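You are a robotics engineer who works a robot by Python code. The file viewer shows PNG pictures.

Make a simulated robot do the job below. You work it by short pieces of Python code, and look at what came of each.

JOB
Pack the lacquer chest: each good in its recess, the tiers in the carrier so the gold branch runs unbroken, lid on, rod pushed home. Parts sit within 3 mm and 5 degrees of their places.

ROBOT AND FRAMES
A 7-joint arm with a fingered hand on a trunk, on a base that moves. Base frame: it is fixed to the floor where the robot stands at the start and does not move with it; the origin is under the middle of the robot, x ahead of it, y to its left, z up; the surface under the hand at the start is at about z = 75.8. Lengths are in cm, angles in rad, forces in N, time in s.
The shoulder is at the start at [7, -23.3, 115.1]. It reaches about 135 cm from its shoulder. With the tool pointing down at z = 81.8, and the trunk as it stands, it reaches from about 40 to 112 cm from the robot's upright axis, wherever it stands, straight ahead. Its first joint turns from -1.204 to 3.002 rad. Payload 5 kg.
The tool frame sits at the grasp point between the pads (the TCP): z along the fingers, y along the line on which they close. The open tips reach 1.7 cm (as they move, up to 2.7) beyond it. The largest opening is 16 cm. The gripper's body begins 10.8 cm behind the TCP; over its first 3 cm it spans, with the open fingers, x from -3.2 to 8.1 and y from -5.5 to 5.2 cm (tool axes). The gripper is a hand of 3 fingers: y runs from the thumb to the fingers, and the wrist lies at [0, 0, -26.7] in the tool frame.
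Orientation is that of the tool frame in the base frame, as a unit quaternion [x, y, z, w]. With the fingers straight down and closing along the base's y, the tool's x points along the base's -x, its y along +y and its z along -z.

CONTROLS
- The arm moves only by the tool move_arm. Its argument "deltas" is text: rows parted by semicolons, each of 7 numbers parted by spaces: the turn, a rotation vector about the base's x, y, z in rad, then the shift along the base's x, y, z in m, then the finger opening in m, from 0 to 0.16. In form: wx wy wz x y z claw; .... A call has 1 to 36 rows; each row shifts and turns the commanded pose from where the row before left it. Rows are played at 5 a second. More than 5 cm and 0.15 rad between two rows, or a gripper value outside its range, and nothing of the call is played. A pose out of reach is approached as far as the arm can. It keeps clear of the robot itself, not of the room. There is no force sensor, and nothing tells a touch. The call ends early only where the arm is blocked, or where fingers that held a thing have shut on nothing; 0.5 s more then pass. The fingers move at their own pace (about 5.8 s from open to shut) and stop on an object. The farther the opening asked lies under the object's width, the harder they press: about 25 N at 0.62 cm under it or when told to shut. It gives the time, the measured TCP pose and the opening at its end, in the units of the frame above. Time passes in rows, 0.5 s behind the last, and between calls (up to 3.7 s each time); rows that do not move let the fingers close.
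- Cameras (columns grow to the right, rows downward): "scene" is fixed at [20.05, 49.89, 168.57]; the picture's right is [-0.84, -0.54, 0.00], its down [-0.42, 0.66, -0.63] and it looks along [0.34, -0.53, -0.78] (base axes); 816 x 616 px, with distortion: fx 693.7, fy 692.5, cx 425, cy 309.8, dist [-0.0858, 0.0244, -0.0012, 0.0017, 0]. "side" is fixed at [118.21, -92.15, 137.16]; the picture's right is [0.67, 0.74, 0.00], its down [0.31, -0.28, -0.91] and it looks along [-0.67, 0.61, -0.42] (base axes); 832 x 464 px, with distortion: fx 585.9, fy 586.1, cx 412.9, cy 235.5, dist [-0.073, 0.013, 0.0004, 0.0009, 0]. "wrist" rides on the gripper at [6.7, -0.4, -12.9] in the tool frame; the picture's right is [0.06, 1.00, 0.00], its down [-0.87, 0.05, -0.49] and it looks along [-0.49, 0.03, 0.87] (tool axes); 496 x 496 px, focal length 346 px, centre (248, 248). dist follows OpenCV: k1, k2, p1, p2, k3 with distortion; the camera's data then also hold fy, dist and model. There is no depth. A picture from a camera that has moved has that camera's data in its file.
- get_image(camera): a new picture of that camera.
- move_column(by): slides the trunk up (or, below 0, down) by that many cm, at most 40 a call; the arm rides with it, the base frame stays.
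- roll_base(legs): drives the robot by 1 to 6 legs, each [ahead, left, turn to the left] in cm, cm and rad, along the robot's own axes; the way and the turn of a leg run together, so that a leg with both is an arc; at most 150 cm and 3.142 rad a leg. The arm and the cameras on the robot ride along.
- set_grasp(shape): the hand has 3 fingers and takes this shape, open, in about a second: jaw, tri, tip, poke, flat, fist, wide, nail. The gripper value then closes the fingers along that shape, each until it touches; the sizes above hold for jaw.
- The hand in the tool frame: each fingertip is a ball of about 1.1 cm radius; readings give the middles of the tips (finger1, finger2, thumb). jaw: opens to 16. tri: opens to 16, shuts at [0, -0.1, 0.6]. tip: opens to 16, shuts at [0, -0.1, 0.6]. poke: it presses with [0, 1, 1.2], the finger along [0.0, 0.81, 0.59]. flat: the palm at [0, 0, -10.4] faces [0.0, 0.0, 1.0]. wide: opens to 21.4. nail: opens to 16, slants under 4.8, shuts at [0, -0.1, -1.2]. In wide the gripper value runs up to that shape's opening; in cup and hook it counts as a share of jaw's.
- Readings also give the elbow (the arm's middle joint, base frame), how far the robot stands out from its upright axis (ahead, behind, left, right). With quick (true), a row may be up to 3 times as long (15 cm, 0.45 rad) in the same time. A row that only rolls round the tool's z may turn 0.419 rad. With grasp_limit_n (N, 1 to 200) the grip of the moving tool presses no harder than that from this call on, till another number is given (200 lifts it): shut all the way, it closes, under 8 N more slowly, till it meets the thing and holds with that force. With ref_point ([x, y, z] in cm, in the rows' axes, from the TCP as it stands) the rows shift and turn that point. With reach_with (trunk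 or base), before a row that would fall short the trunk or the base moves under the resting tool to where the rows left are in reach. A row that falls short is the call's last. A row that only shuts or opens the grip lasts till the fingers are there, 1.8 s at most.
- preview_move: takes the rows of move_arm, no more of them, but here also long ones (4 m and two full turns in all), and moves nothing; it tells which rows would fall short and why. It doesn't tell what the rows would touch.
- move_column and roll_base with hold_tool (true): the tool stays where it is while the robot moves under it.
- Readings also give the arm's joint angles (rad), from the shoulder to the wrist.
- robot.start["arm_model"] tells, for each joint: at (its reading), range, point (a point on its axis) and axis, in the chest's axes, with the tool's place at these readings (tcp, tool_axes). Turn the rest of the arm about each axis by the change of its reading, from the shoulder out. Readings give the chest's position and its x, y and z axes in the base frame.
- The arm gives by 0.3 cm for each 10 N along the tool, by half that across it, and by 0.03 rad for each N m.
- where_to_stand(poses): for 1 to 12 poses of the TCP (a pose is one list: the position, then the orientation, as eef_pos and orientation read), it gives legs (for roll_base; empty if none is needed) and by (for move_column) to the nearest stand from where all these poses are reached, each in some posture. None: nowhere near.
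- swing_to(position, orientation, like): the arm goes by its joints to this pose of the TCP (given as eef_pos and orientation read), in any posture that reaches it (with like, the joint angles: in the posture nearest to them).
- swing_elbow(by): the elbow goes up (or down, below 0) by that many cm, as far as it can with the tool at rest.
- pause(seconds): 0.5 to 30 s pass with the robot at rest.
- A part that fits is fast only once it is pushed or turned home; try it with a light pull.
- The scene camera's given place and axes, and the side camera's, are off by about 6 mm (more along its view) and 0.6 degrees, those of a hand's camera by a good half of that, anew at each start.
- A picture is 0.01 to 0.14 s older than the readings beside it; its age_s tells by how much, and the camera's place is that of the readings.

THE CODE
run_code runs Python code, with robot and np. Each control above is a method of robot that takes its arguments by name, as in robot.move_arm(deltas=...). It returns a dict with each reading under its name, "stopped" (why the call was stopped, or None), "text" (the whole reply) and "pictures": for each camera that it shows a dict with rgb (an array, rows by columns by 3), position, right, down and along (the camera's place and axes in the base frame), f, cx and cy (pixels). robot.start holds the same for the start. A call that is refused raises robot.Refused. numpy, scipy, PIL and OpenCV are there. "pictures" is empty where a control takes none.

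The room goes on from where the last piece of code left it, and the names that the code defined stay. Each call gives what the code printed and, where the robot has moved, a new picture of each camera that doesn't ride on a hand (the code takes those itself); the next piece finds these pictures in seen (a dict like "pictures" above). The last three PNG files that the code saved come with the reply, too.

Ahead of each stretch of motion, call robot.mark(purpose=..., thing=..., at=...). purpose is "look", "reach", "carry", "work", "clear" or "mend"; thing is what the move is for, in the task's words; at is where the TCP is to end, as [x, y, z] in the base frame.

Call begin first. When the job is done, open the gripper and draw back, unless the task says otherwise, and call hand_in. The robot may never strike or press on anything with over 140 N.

Request:
begin()

```text
The code runs in /workdir/runs/start0.
clock: 0.0
eef_pos: [60.96, -74.56, 114.82]
orientation: [0.001, 1.0, 0.0, -0.001]
width: 15.99
shape: jaw
fingertips: [[1.53, 8.99, 0.74], [-1.52, 9.05, 0.68], [-0.1, -9.12, 0.54]]
joint angles: [-0.171, 2.335, 0.007, 1.543, -1.365, 0.75, 0.127]
elbow: [17.16, -63.91, 152.64]
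trunk travel left (down, up): [-54.1, 39.9]
robot x, y, heading: [-0.03, 0.08, -0.002]
stands out: [65.4, 28.0, 28.0, 85.1]
chest position: [0.27, -0.6, 115.16]
chest axes: [[1.0, 0.0, -0.0028], [0.0, 1.0, 0.0058], [0.0028, -0.0058, 1.0]]
at 0 s; pictures: scene, side
```

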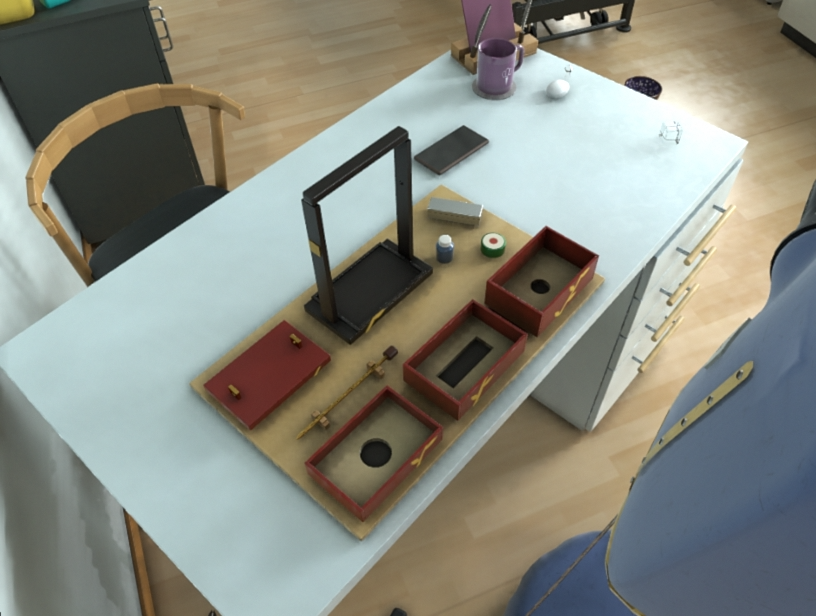

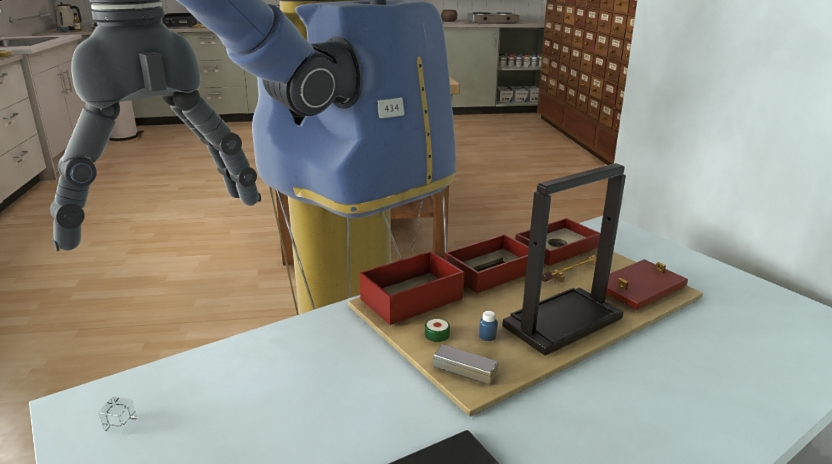

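```python
import cv2, json
from PIL import Image
print(robot.start.keys())
print(robot.start['text'])
print(robot.start['arm_model'])
P=robot.start['pictures']
for k,v in P.items():
    print(k,{a:(b if a!='rgb' else b.shape) for a,b in v.items()})
def crop(img,x0,y0,x1,y1,s,name):
    c=img[y0:y1,x0:x1]
    c=cv2.resize(c,None,fx=s,fy=s,interpolation=cv2.INTER_CUBIC)
    Image.fromarray(c).save(name)
crop(P['scene']['rgb'],180,110,620,550,3,'a.png')
crop(P['side']['rgb'],340,150,720,430,4,'b.png')
```

```text
dict_keys(['stopped', 'text', 'clock', 'eef_pos', 'orientation', 'width', 'shape', 'fingertips', 'joint angles', 'elbow', 'trunk travel left (down, up)', 'robot x, y, heading', 'stands out', 'chest position', 'chest axes', 'pictures', 'arm_model'])
clock: 0.0
eef_pos: [60.96, -74.56, 114.82]
orientation: [0.001, 1.0, 0.0, -0.001]
width: 15.99
shape: jaw
fingertips: [[1.53, 8.99, 0.74], [-1.52, 9.05, 0.68], [-0.1, -9.12, 0.54]]
joint angles: [-0.171, 2.335, 0.007, 1.543, -1.365, 0.75, 0.127]
elbow: [17.16, -63.91, 152.64]
trunk travel left (down, up): [-54.1, 39.9]
robot x, y, heading: [-0.03, 0.08, -0.002]
stands out: [65.4, 28.0, 28.0, 85.1]
chest position: [0.27, -0.6, 115.16]
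chest axes: [[1.0, 0.0, -0.0028], [0.0, 1.0, 0.0058], [0.0028, -0.0058, 1.0]]
{'at': [-0.17174, 2.33455, 0.00646, 1.54339, -1.36485, 0.75032, 0.12689], 'range': [[-1.15192, 2.96706], [-0.40143, 2.56563], [-2.56563, 2.56563], [0.03491, 2.51327], [-1.46608, 1.46608], [-2.00713, 2.00713], [-3.00197, 3.00197]], 'point': [[6.68, -13.86, 0.15], [6.68, -22.65, 0.2], [8.64, -34.75, 11.76], [16.94, -62.98, 38.11], [59.24, -66.37, 34.57], [60.08, -72.82, 27.75], [60.11, -72.88, 22.25]], 'axis': [[0.0, -1.0, 0.0058], [-0.9857, 0.001, 0.1683], [0.1164, -0.7183, 0.686], [0.1152, 0.6958, 0.709], [0.0893, -0.7181, 0.6902], [0.992, 0.1264, 0.0032], [0.0046, -0.0109, -0.9999]], 'slides': [False, False, False, False, False, False, False], 'tcp': [60.2, -73.11, 1.08], 'tool_axes': [[-1.0, 0.0002, -0.0046], [0.0002, 0.9999, -0.0109], [0.0046, -0.0109, -0.9999]]}
scene {'position': array([ 20.05,  49.89, 168.57]), 'right': array([-0.8441, -0.5361,  0.    ]), 'down': array([-0.4164,  0.6556, -0.63  ]), 'along': array([ 0.3377, -0.5318, -0.7766]), 'f': 693.7, 'cx': 425.0, 'cy': 309.8, 'fy': 692.5, 'dist': array([-0.0858,  0.0244, -0.0012,  0.0017,  0.    ]), 'model': 'radial', 'age_s': 0.084, 'rgb': (616, 816, 3)}
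wrist {'position': array([ 54.13, -75.02, 127.79]), 'right': array([-6.270e-02,  9.981e-01,  6.000e-04]), 'down': array([0.8694, 0.0543, 0.4911]), 'along': array([ 0.4901,  0.0313, -0.8711]), 'f': 345.7, 'cx': 248.0, 'cy': 248.0, 'age_s': 0.047, 'rgb': (496, 496, 3)}
side {'position': array([118.21, -92.15, 137.16]), 'right': array([0.6724, 0.7402, 0.    ]), 'down': array([ 0.31  , -0.2816, -0.9081]), 'along': array([-0.6722,  0.6106, -0.4188]), 'f': 585.9, 'cx': 412.9, 'cy': 235.5, 'fy': 586.1, 'dist': array([-0.073 ,  0.013 ,  0.0004,  0.0009,  0.    ]), 'model': 'radial', 'age_s': 0.1, 'rgb': (464, 832, 3)}
at 0 s; pictures: a.png, b.png
```

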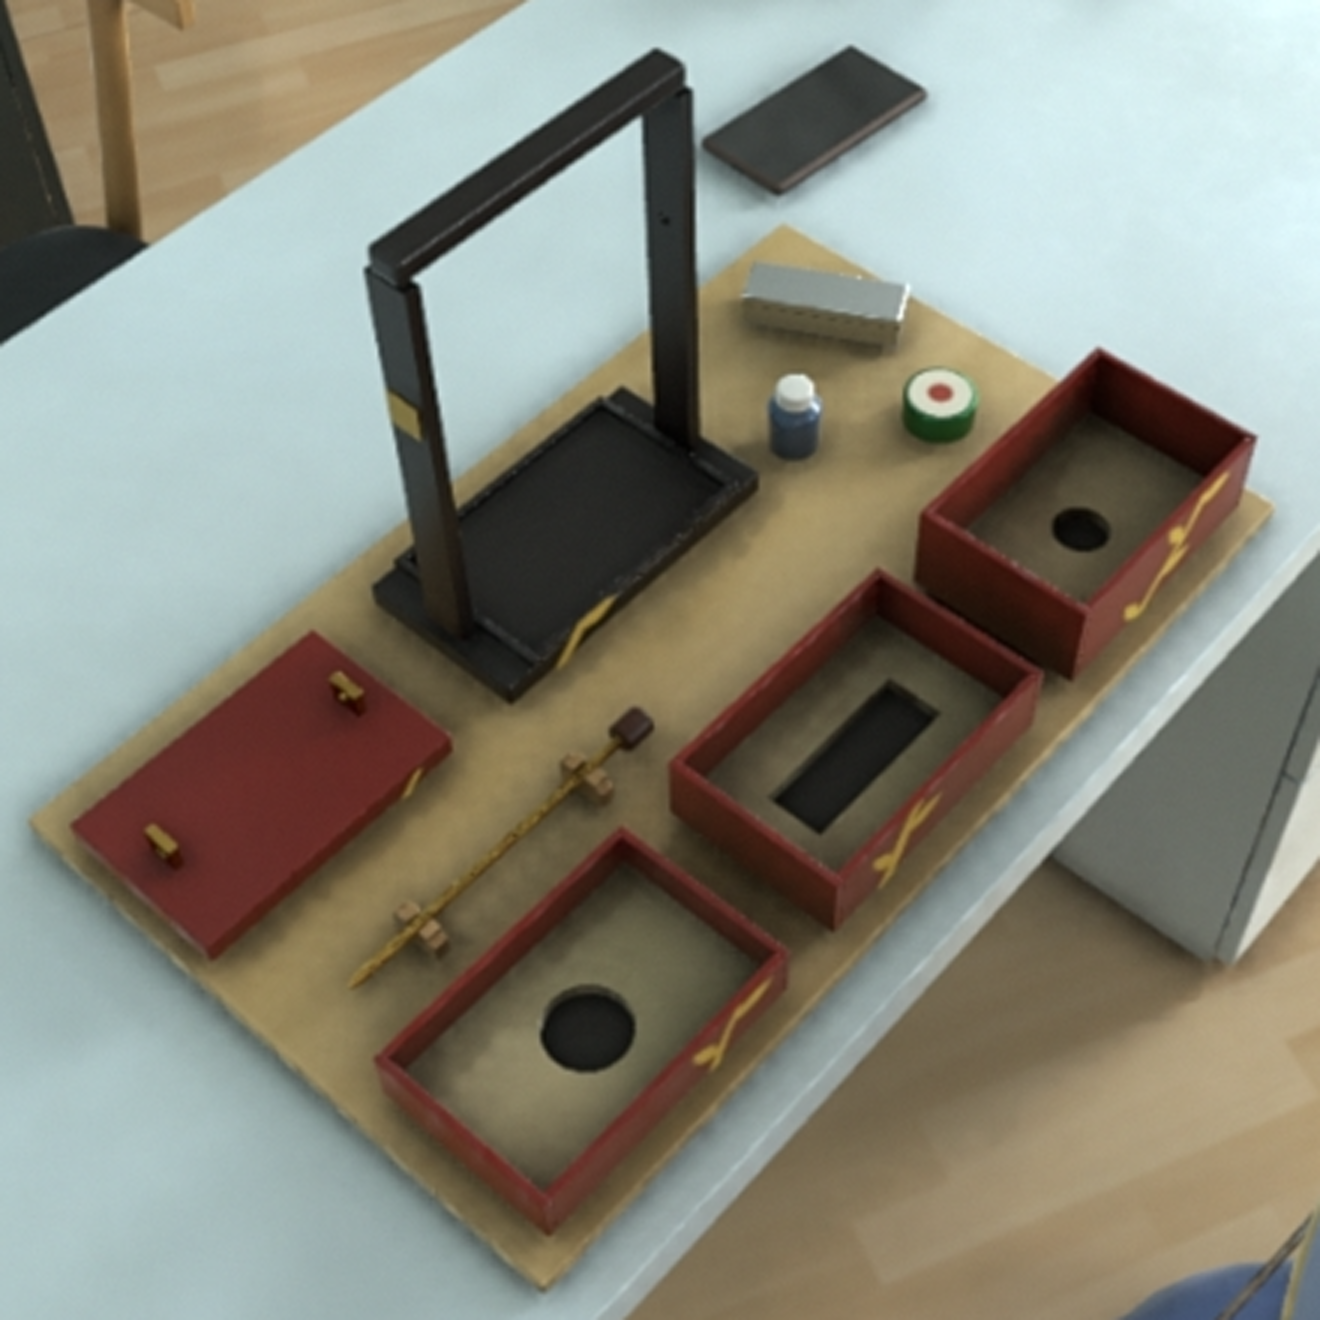

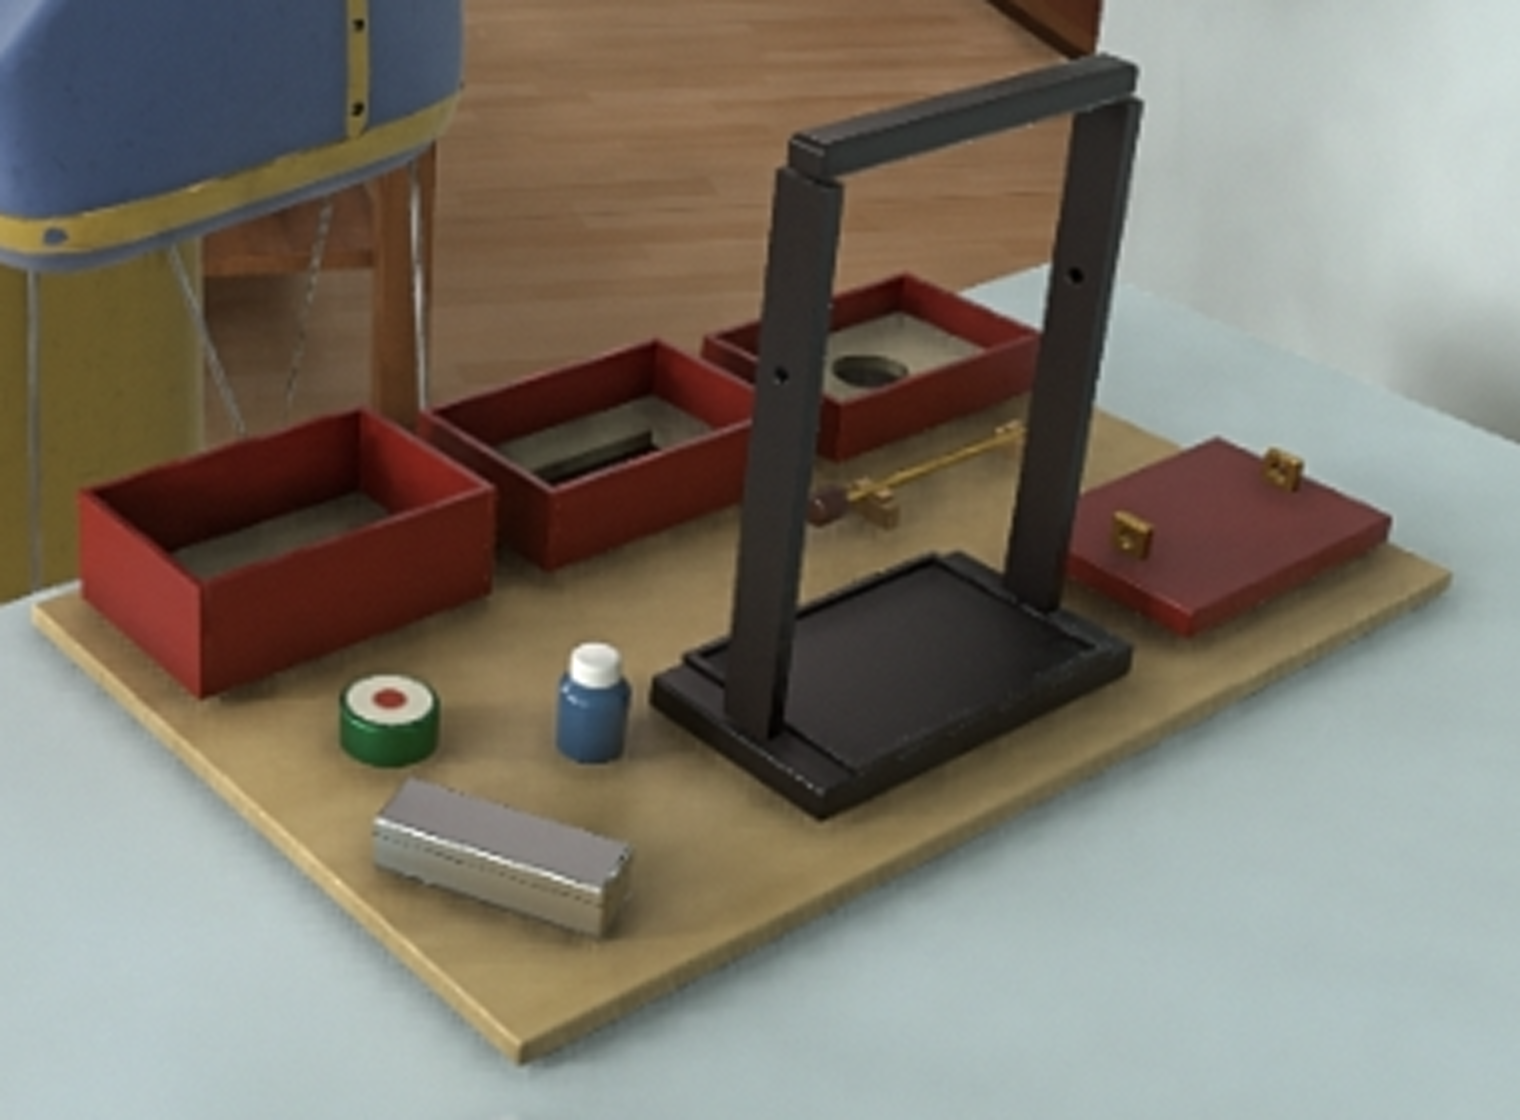

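```python
from scipy.spatial.transform import Rotation as Rot
from scipy.optimize import least_squares
np.set_printoptions(precision=3,suppress=True,linewidth=160)
def getim(cam,n=1):
    ims=[]
    for i in range(n):
        r=robot.get_image(camera=cam)
        p=r['pictures'][cam]
        ims.append(p['rgb'].astype(float))
    p=dict(p); 
    p['noise']=np.std(ims,axis=0).mean()
    p['rgb']=np.clip(np.mean(ims,axis=0)+0.5,0,255).astype(np.uint8)
    return p
S0=getim('scene',6); D0=getim('side',6); W0=getim('wrist',2)
print(S0['noise'],D0['noise'],W0['noise'])
def zoom(img,x0,y0,x1,y1,s,name=None,gamma=1.0,grid=10,pts=None,lines=None):
    x0,y0,x1,y1=map(int,(x0,y0,x1,y1))
    M=np.array([[s,0,-(x0-0.5)*s-0.5],[0,s,-(y0-0.5)*s-0.5]],float)
    c=cv2.warpAffine(img,M,(int((x1-x0)*s),int((y1-y0)*s)),flags=cv2.INTER_CUBIC)
    c=(255*(c/255.)**gamma).astype(np.uint8)
    c=np.ascontiguousarray(c)
    f=lambda p:(int(round(((p[0]-x0+0.5)*s-0.5)*16)),int(round(((p[1]-y0+0.5)*s-0.5)*16)))
    if grid:
        for x in range((x0//grid+1)*grid,x1,grid):
            X=f((x,0))[0]//16; cv2.line(c,(X,0),(X,8),(255,255,0),1); cv2.putText(c,str(x),(X-12,20),0,0.38,(255,255,0),1)
            for y in range((y0//grid+1)*grid,y1,grid):
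                Y=f((0,y))[1]//16; cv2.circle(c,(X,Y),1,(0,255,255),-1)
        for y in range((y0//grid+1)*grid,y1,grid):
            Y=f((0,y))[1]//16; cv2.line(c,(0,Y),(8,Y),(255,255,0),1); cv2.putText(c,str(y),(10,Y+4),0,0.38,(255,255,0),1)
    if lines is not None:
        for a,b in lines:
            if np.all(np.abs(a)<5000) and np.all(np.abs(b)<5000): cv2.line(c,f(a),f(b),(0,255,0),1,cv2.LINE_AA,4)
    if pts is not None:
        for p in pts:
            if np.all(np.abs(p)<5000): cv2.circle(c,f(p),40,(255,0,255),1,cv2.LINE_AA,4)
    if name: Image.fromarray(c).save(name)
    return c
zoom(S0['rgb'],470,215,610,345,9,'a.png',0.7)
zoom(S0['rgb'],395,290,535,430,9,'b.png',0.7)
zoom(S0['rgb'],295,380,455,545,8,'c.png',0.7);
```

```text
0.7221304189294914 0.684051372895963 2.1045853386229623
at 0 s; pictures: a.png, b.png, c.png
```

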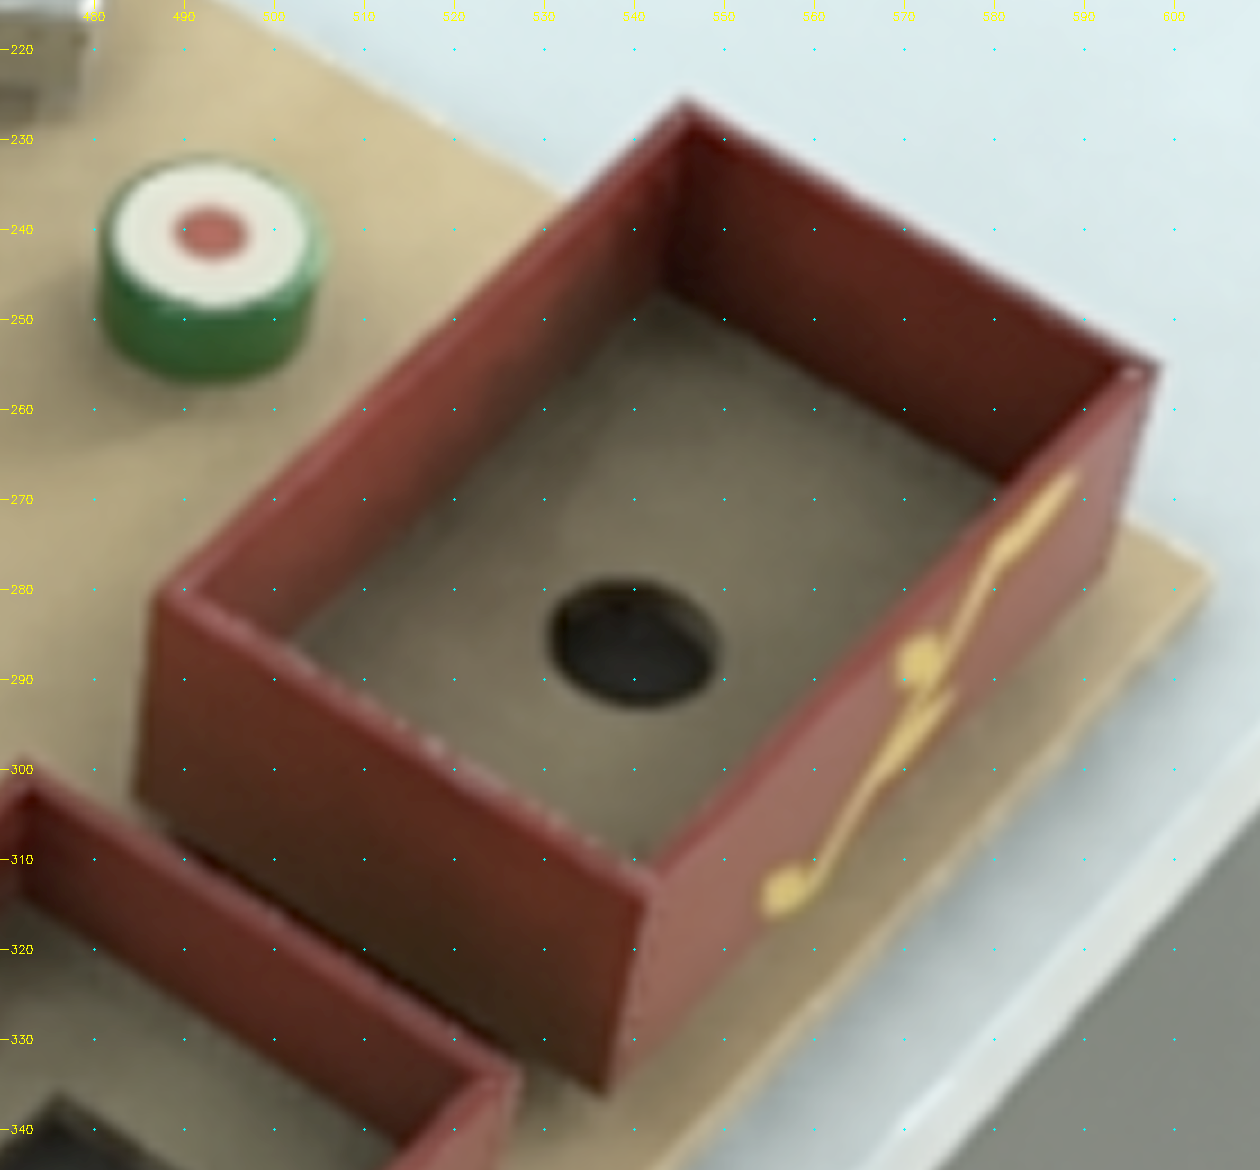

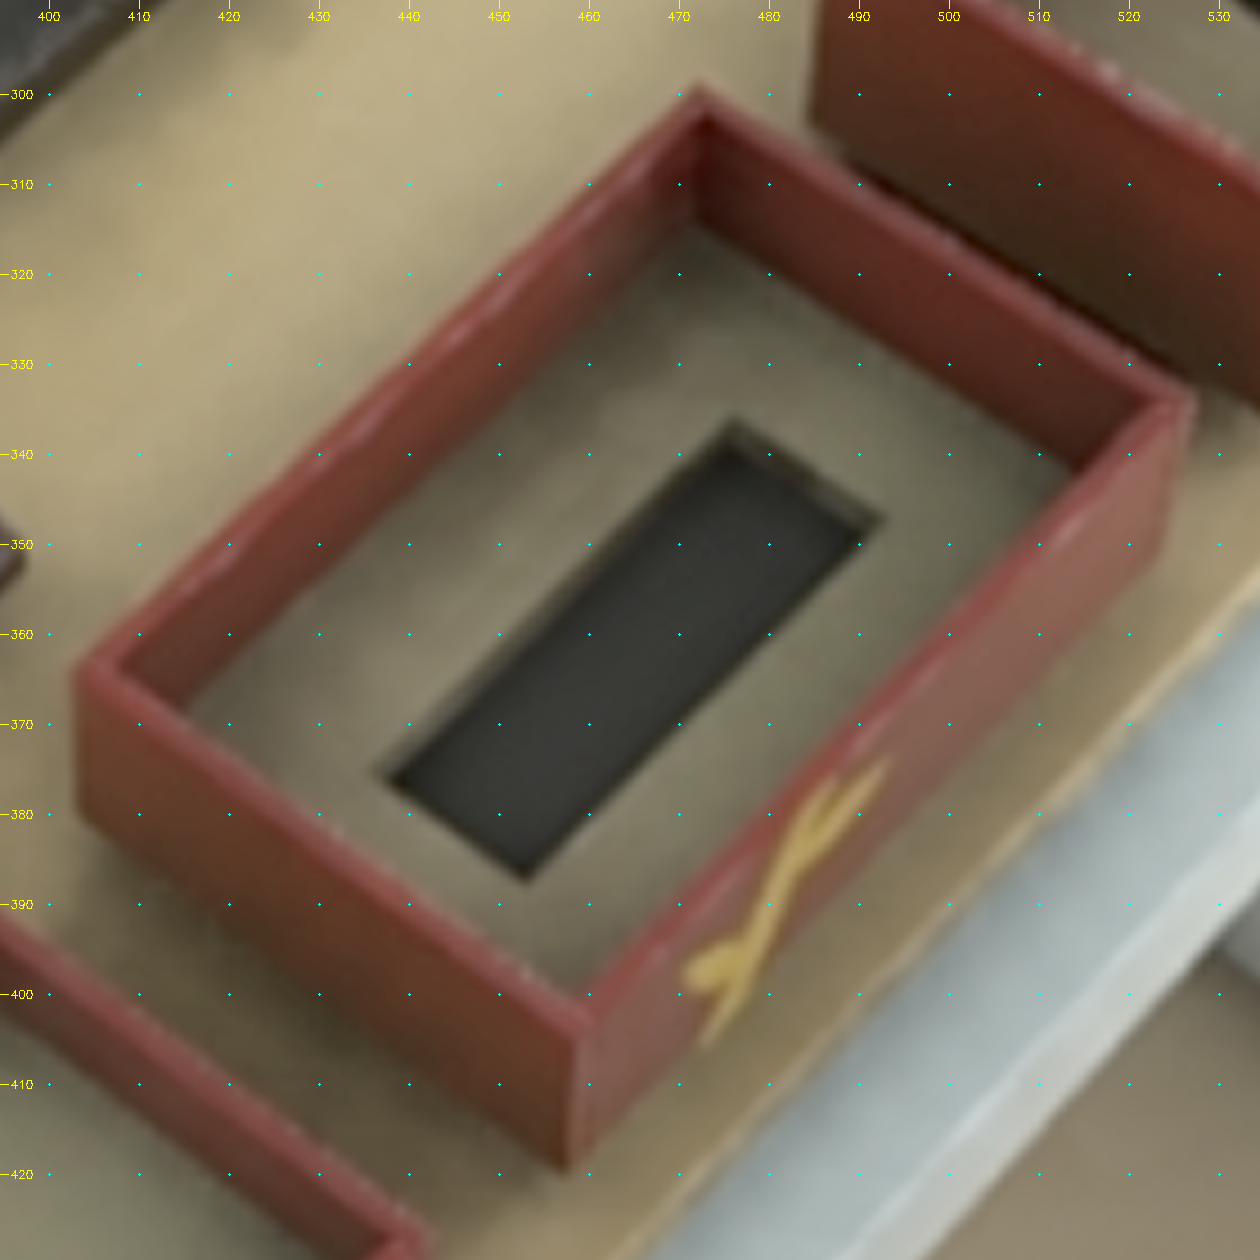

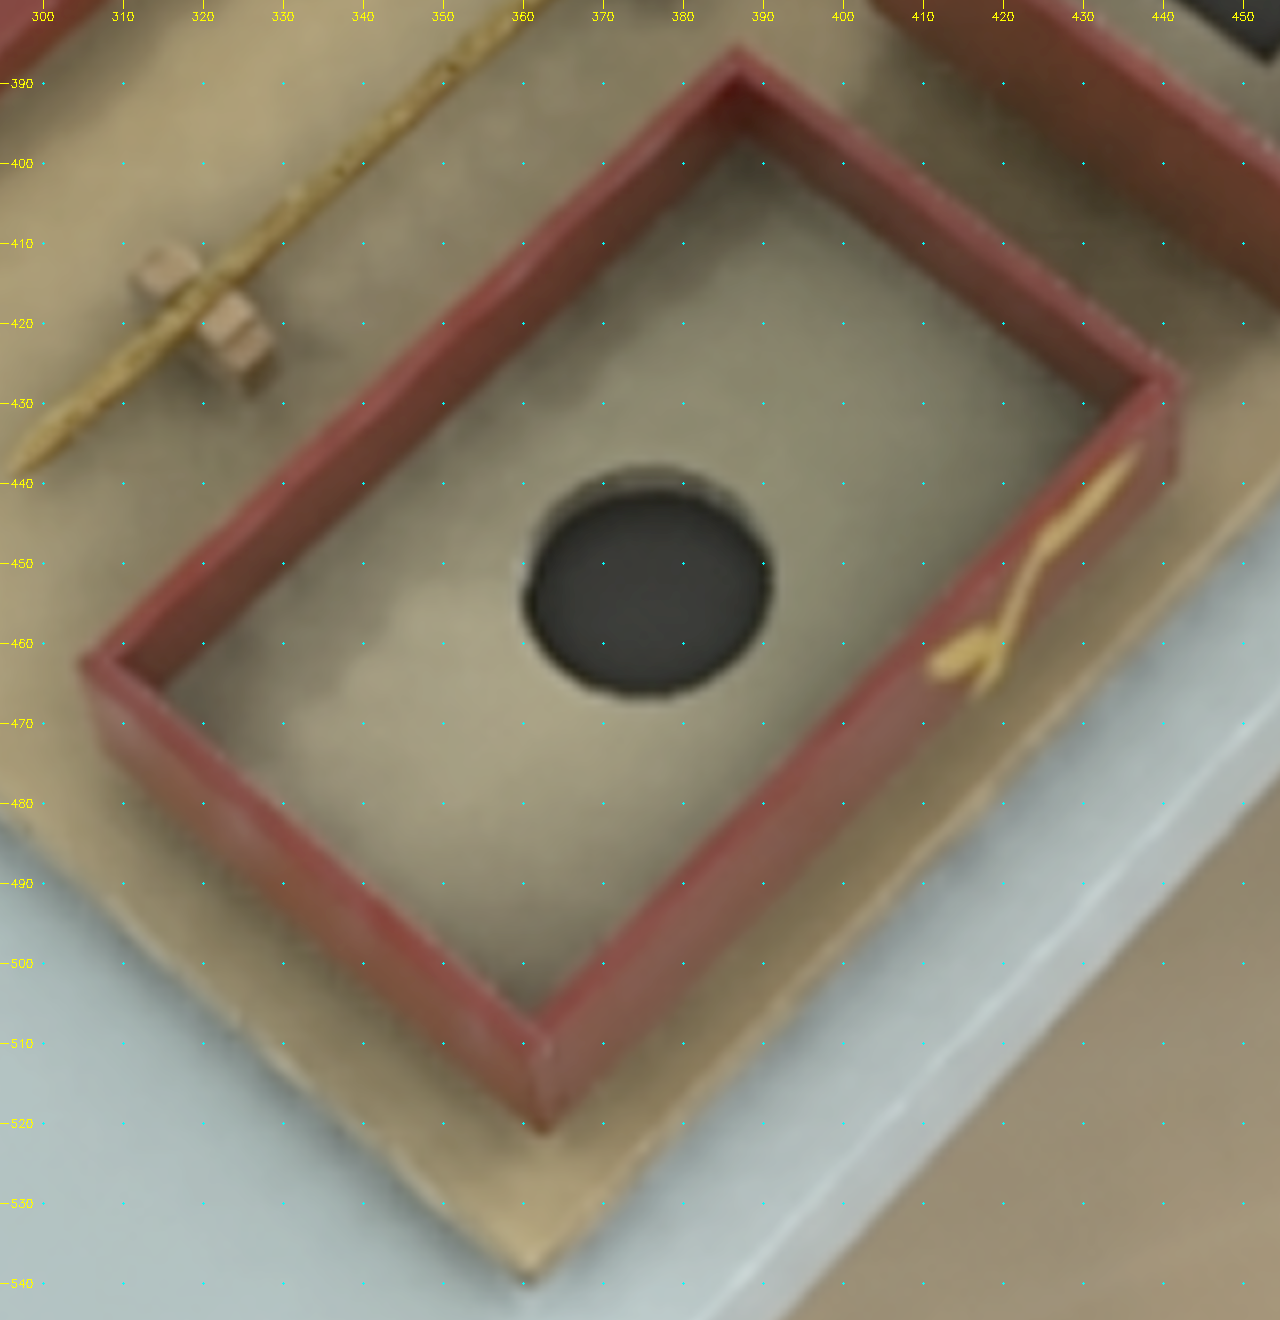

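```python
zoom(S0['rgb'],290,115,450,350,6,'a.png',0.55)
zoom(S0['rgb'],185,310,410,450,6.5,'b.png',0.7)
zoom(S0['rgb'],415,175,520,275,11,'c.png',0.8);
```

```text
at 0 s; pictures: a.png, b.png, c.png
```

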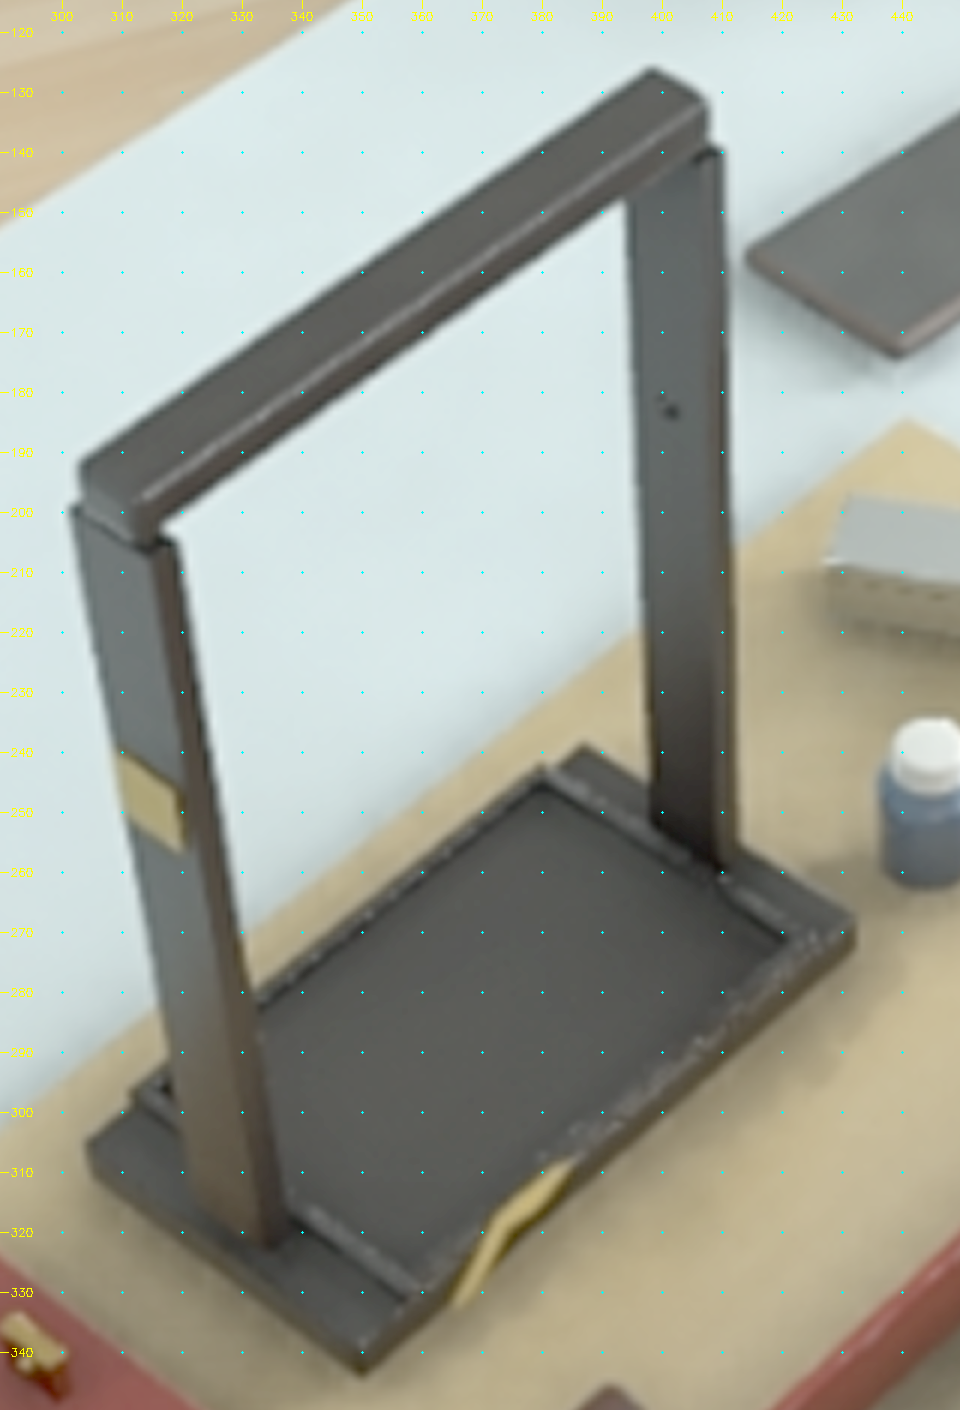

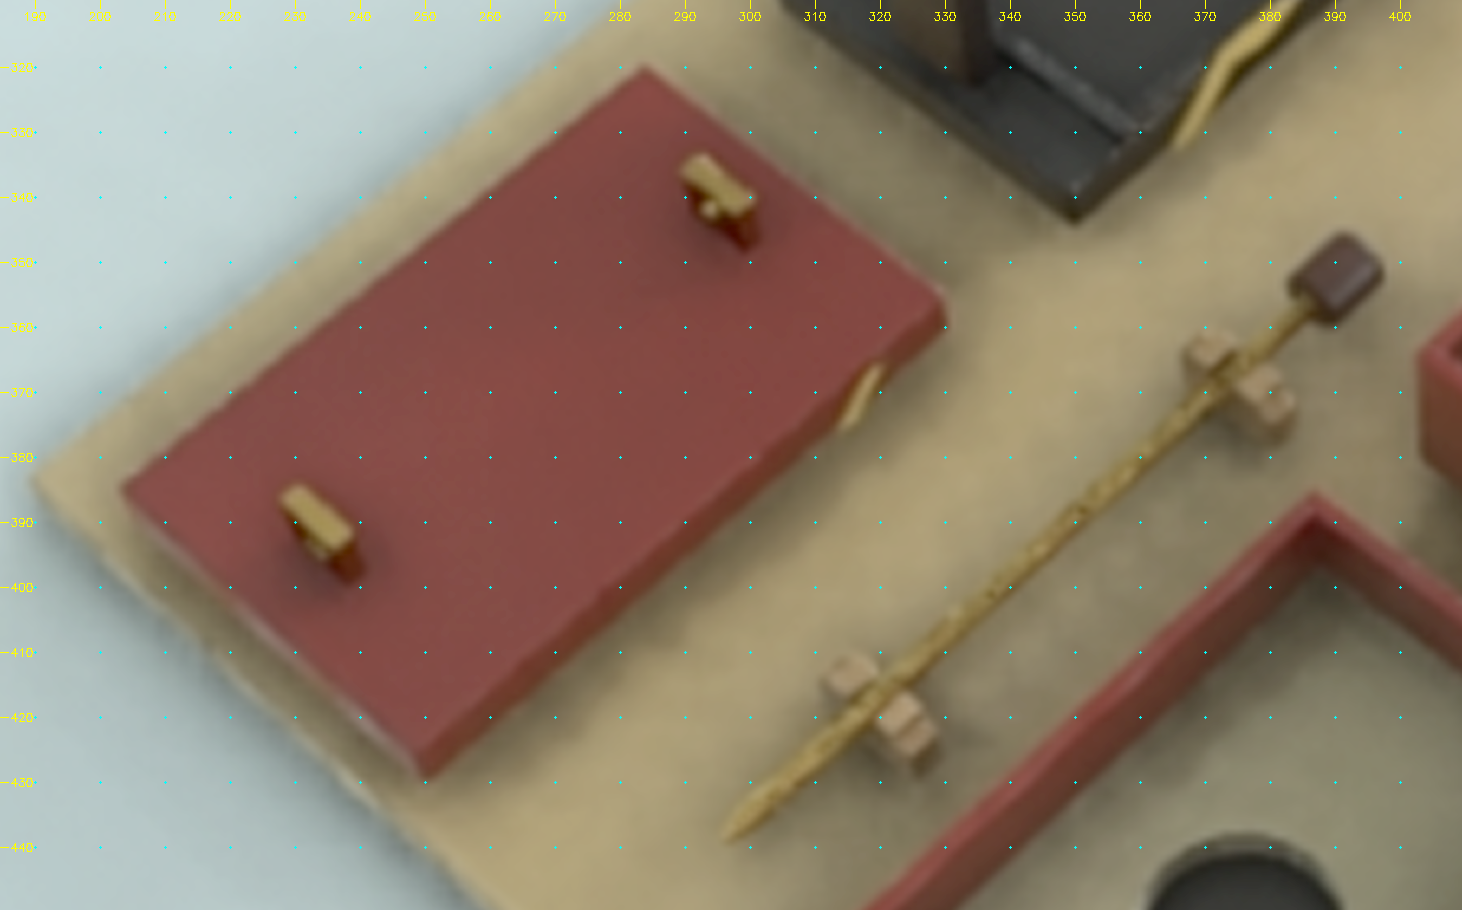

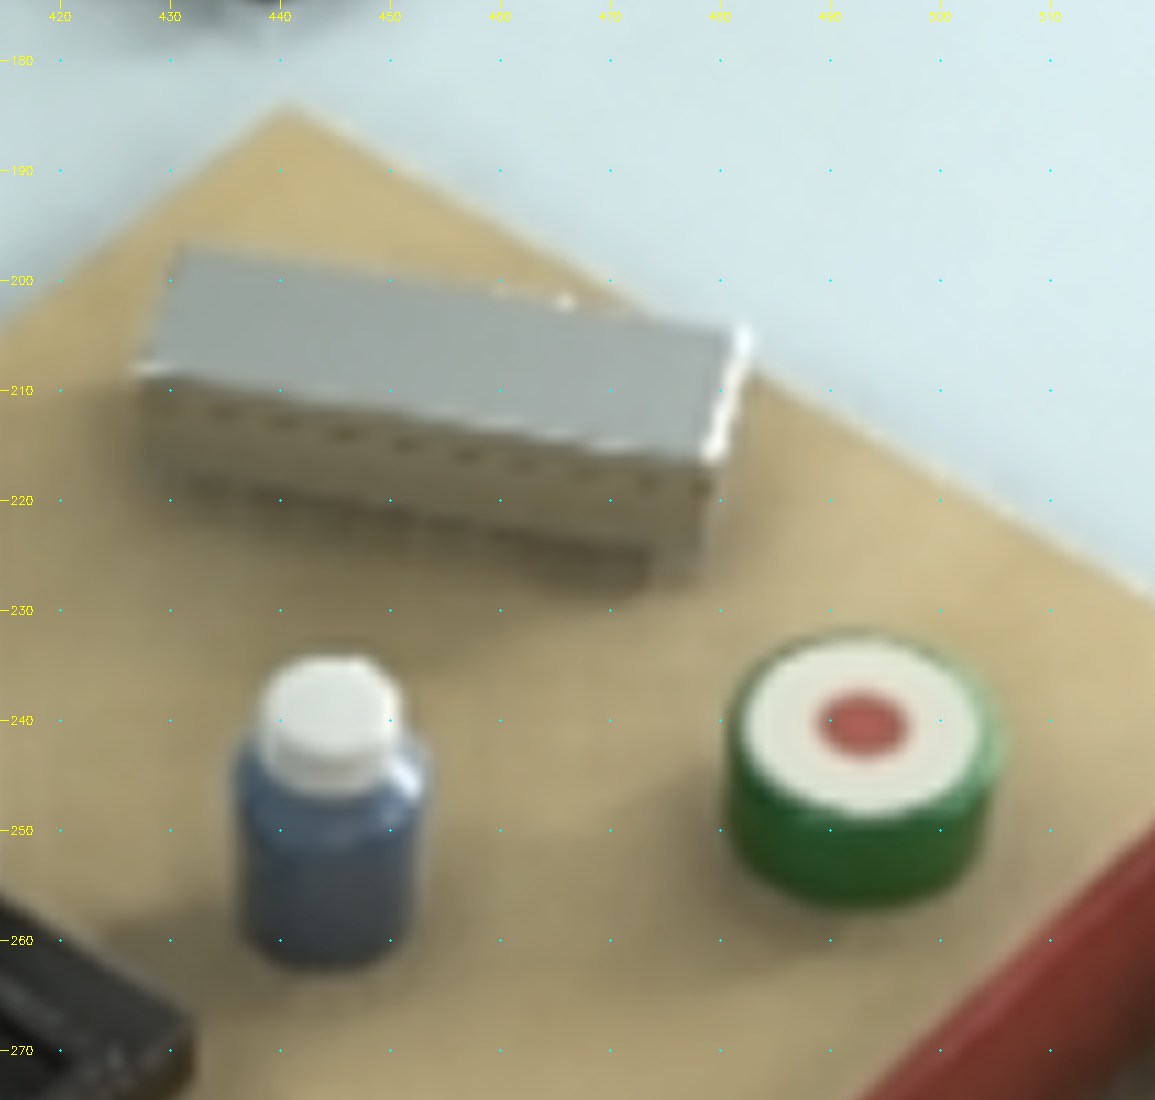

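```python
zoom(D0['rgb'],340,210,540,335,7.5,'a.png',0.7)
zoom(D0['rgb'],490,155,710,365,6.5,'b.png',0.55)
zoom(D0['rgb'],410,300,520,420,10,'c.png',0.8);
```

```text
at 0 s; pictures: a.png, b.png, c.png
```

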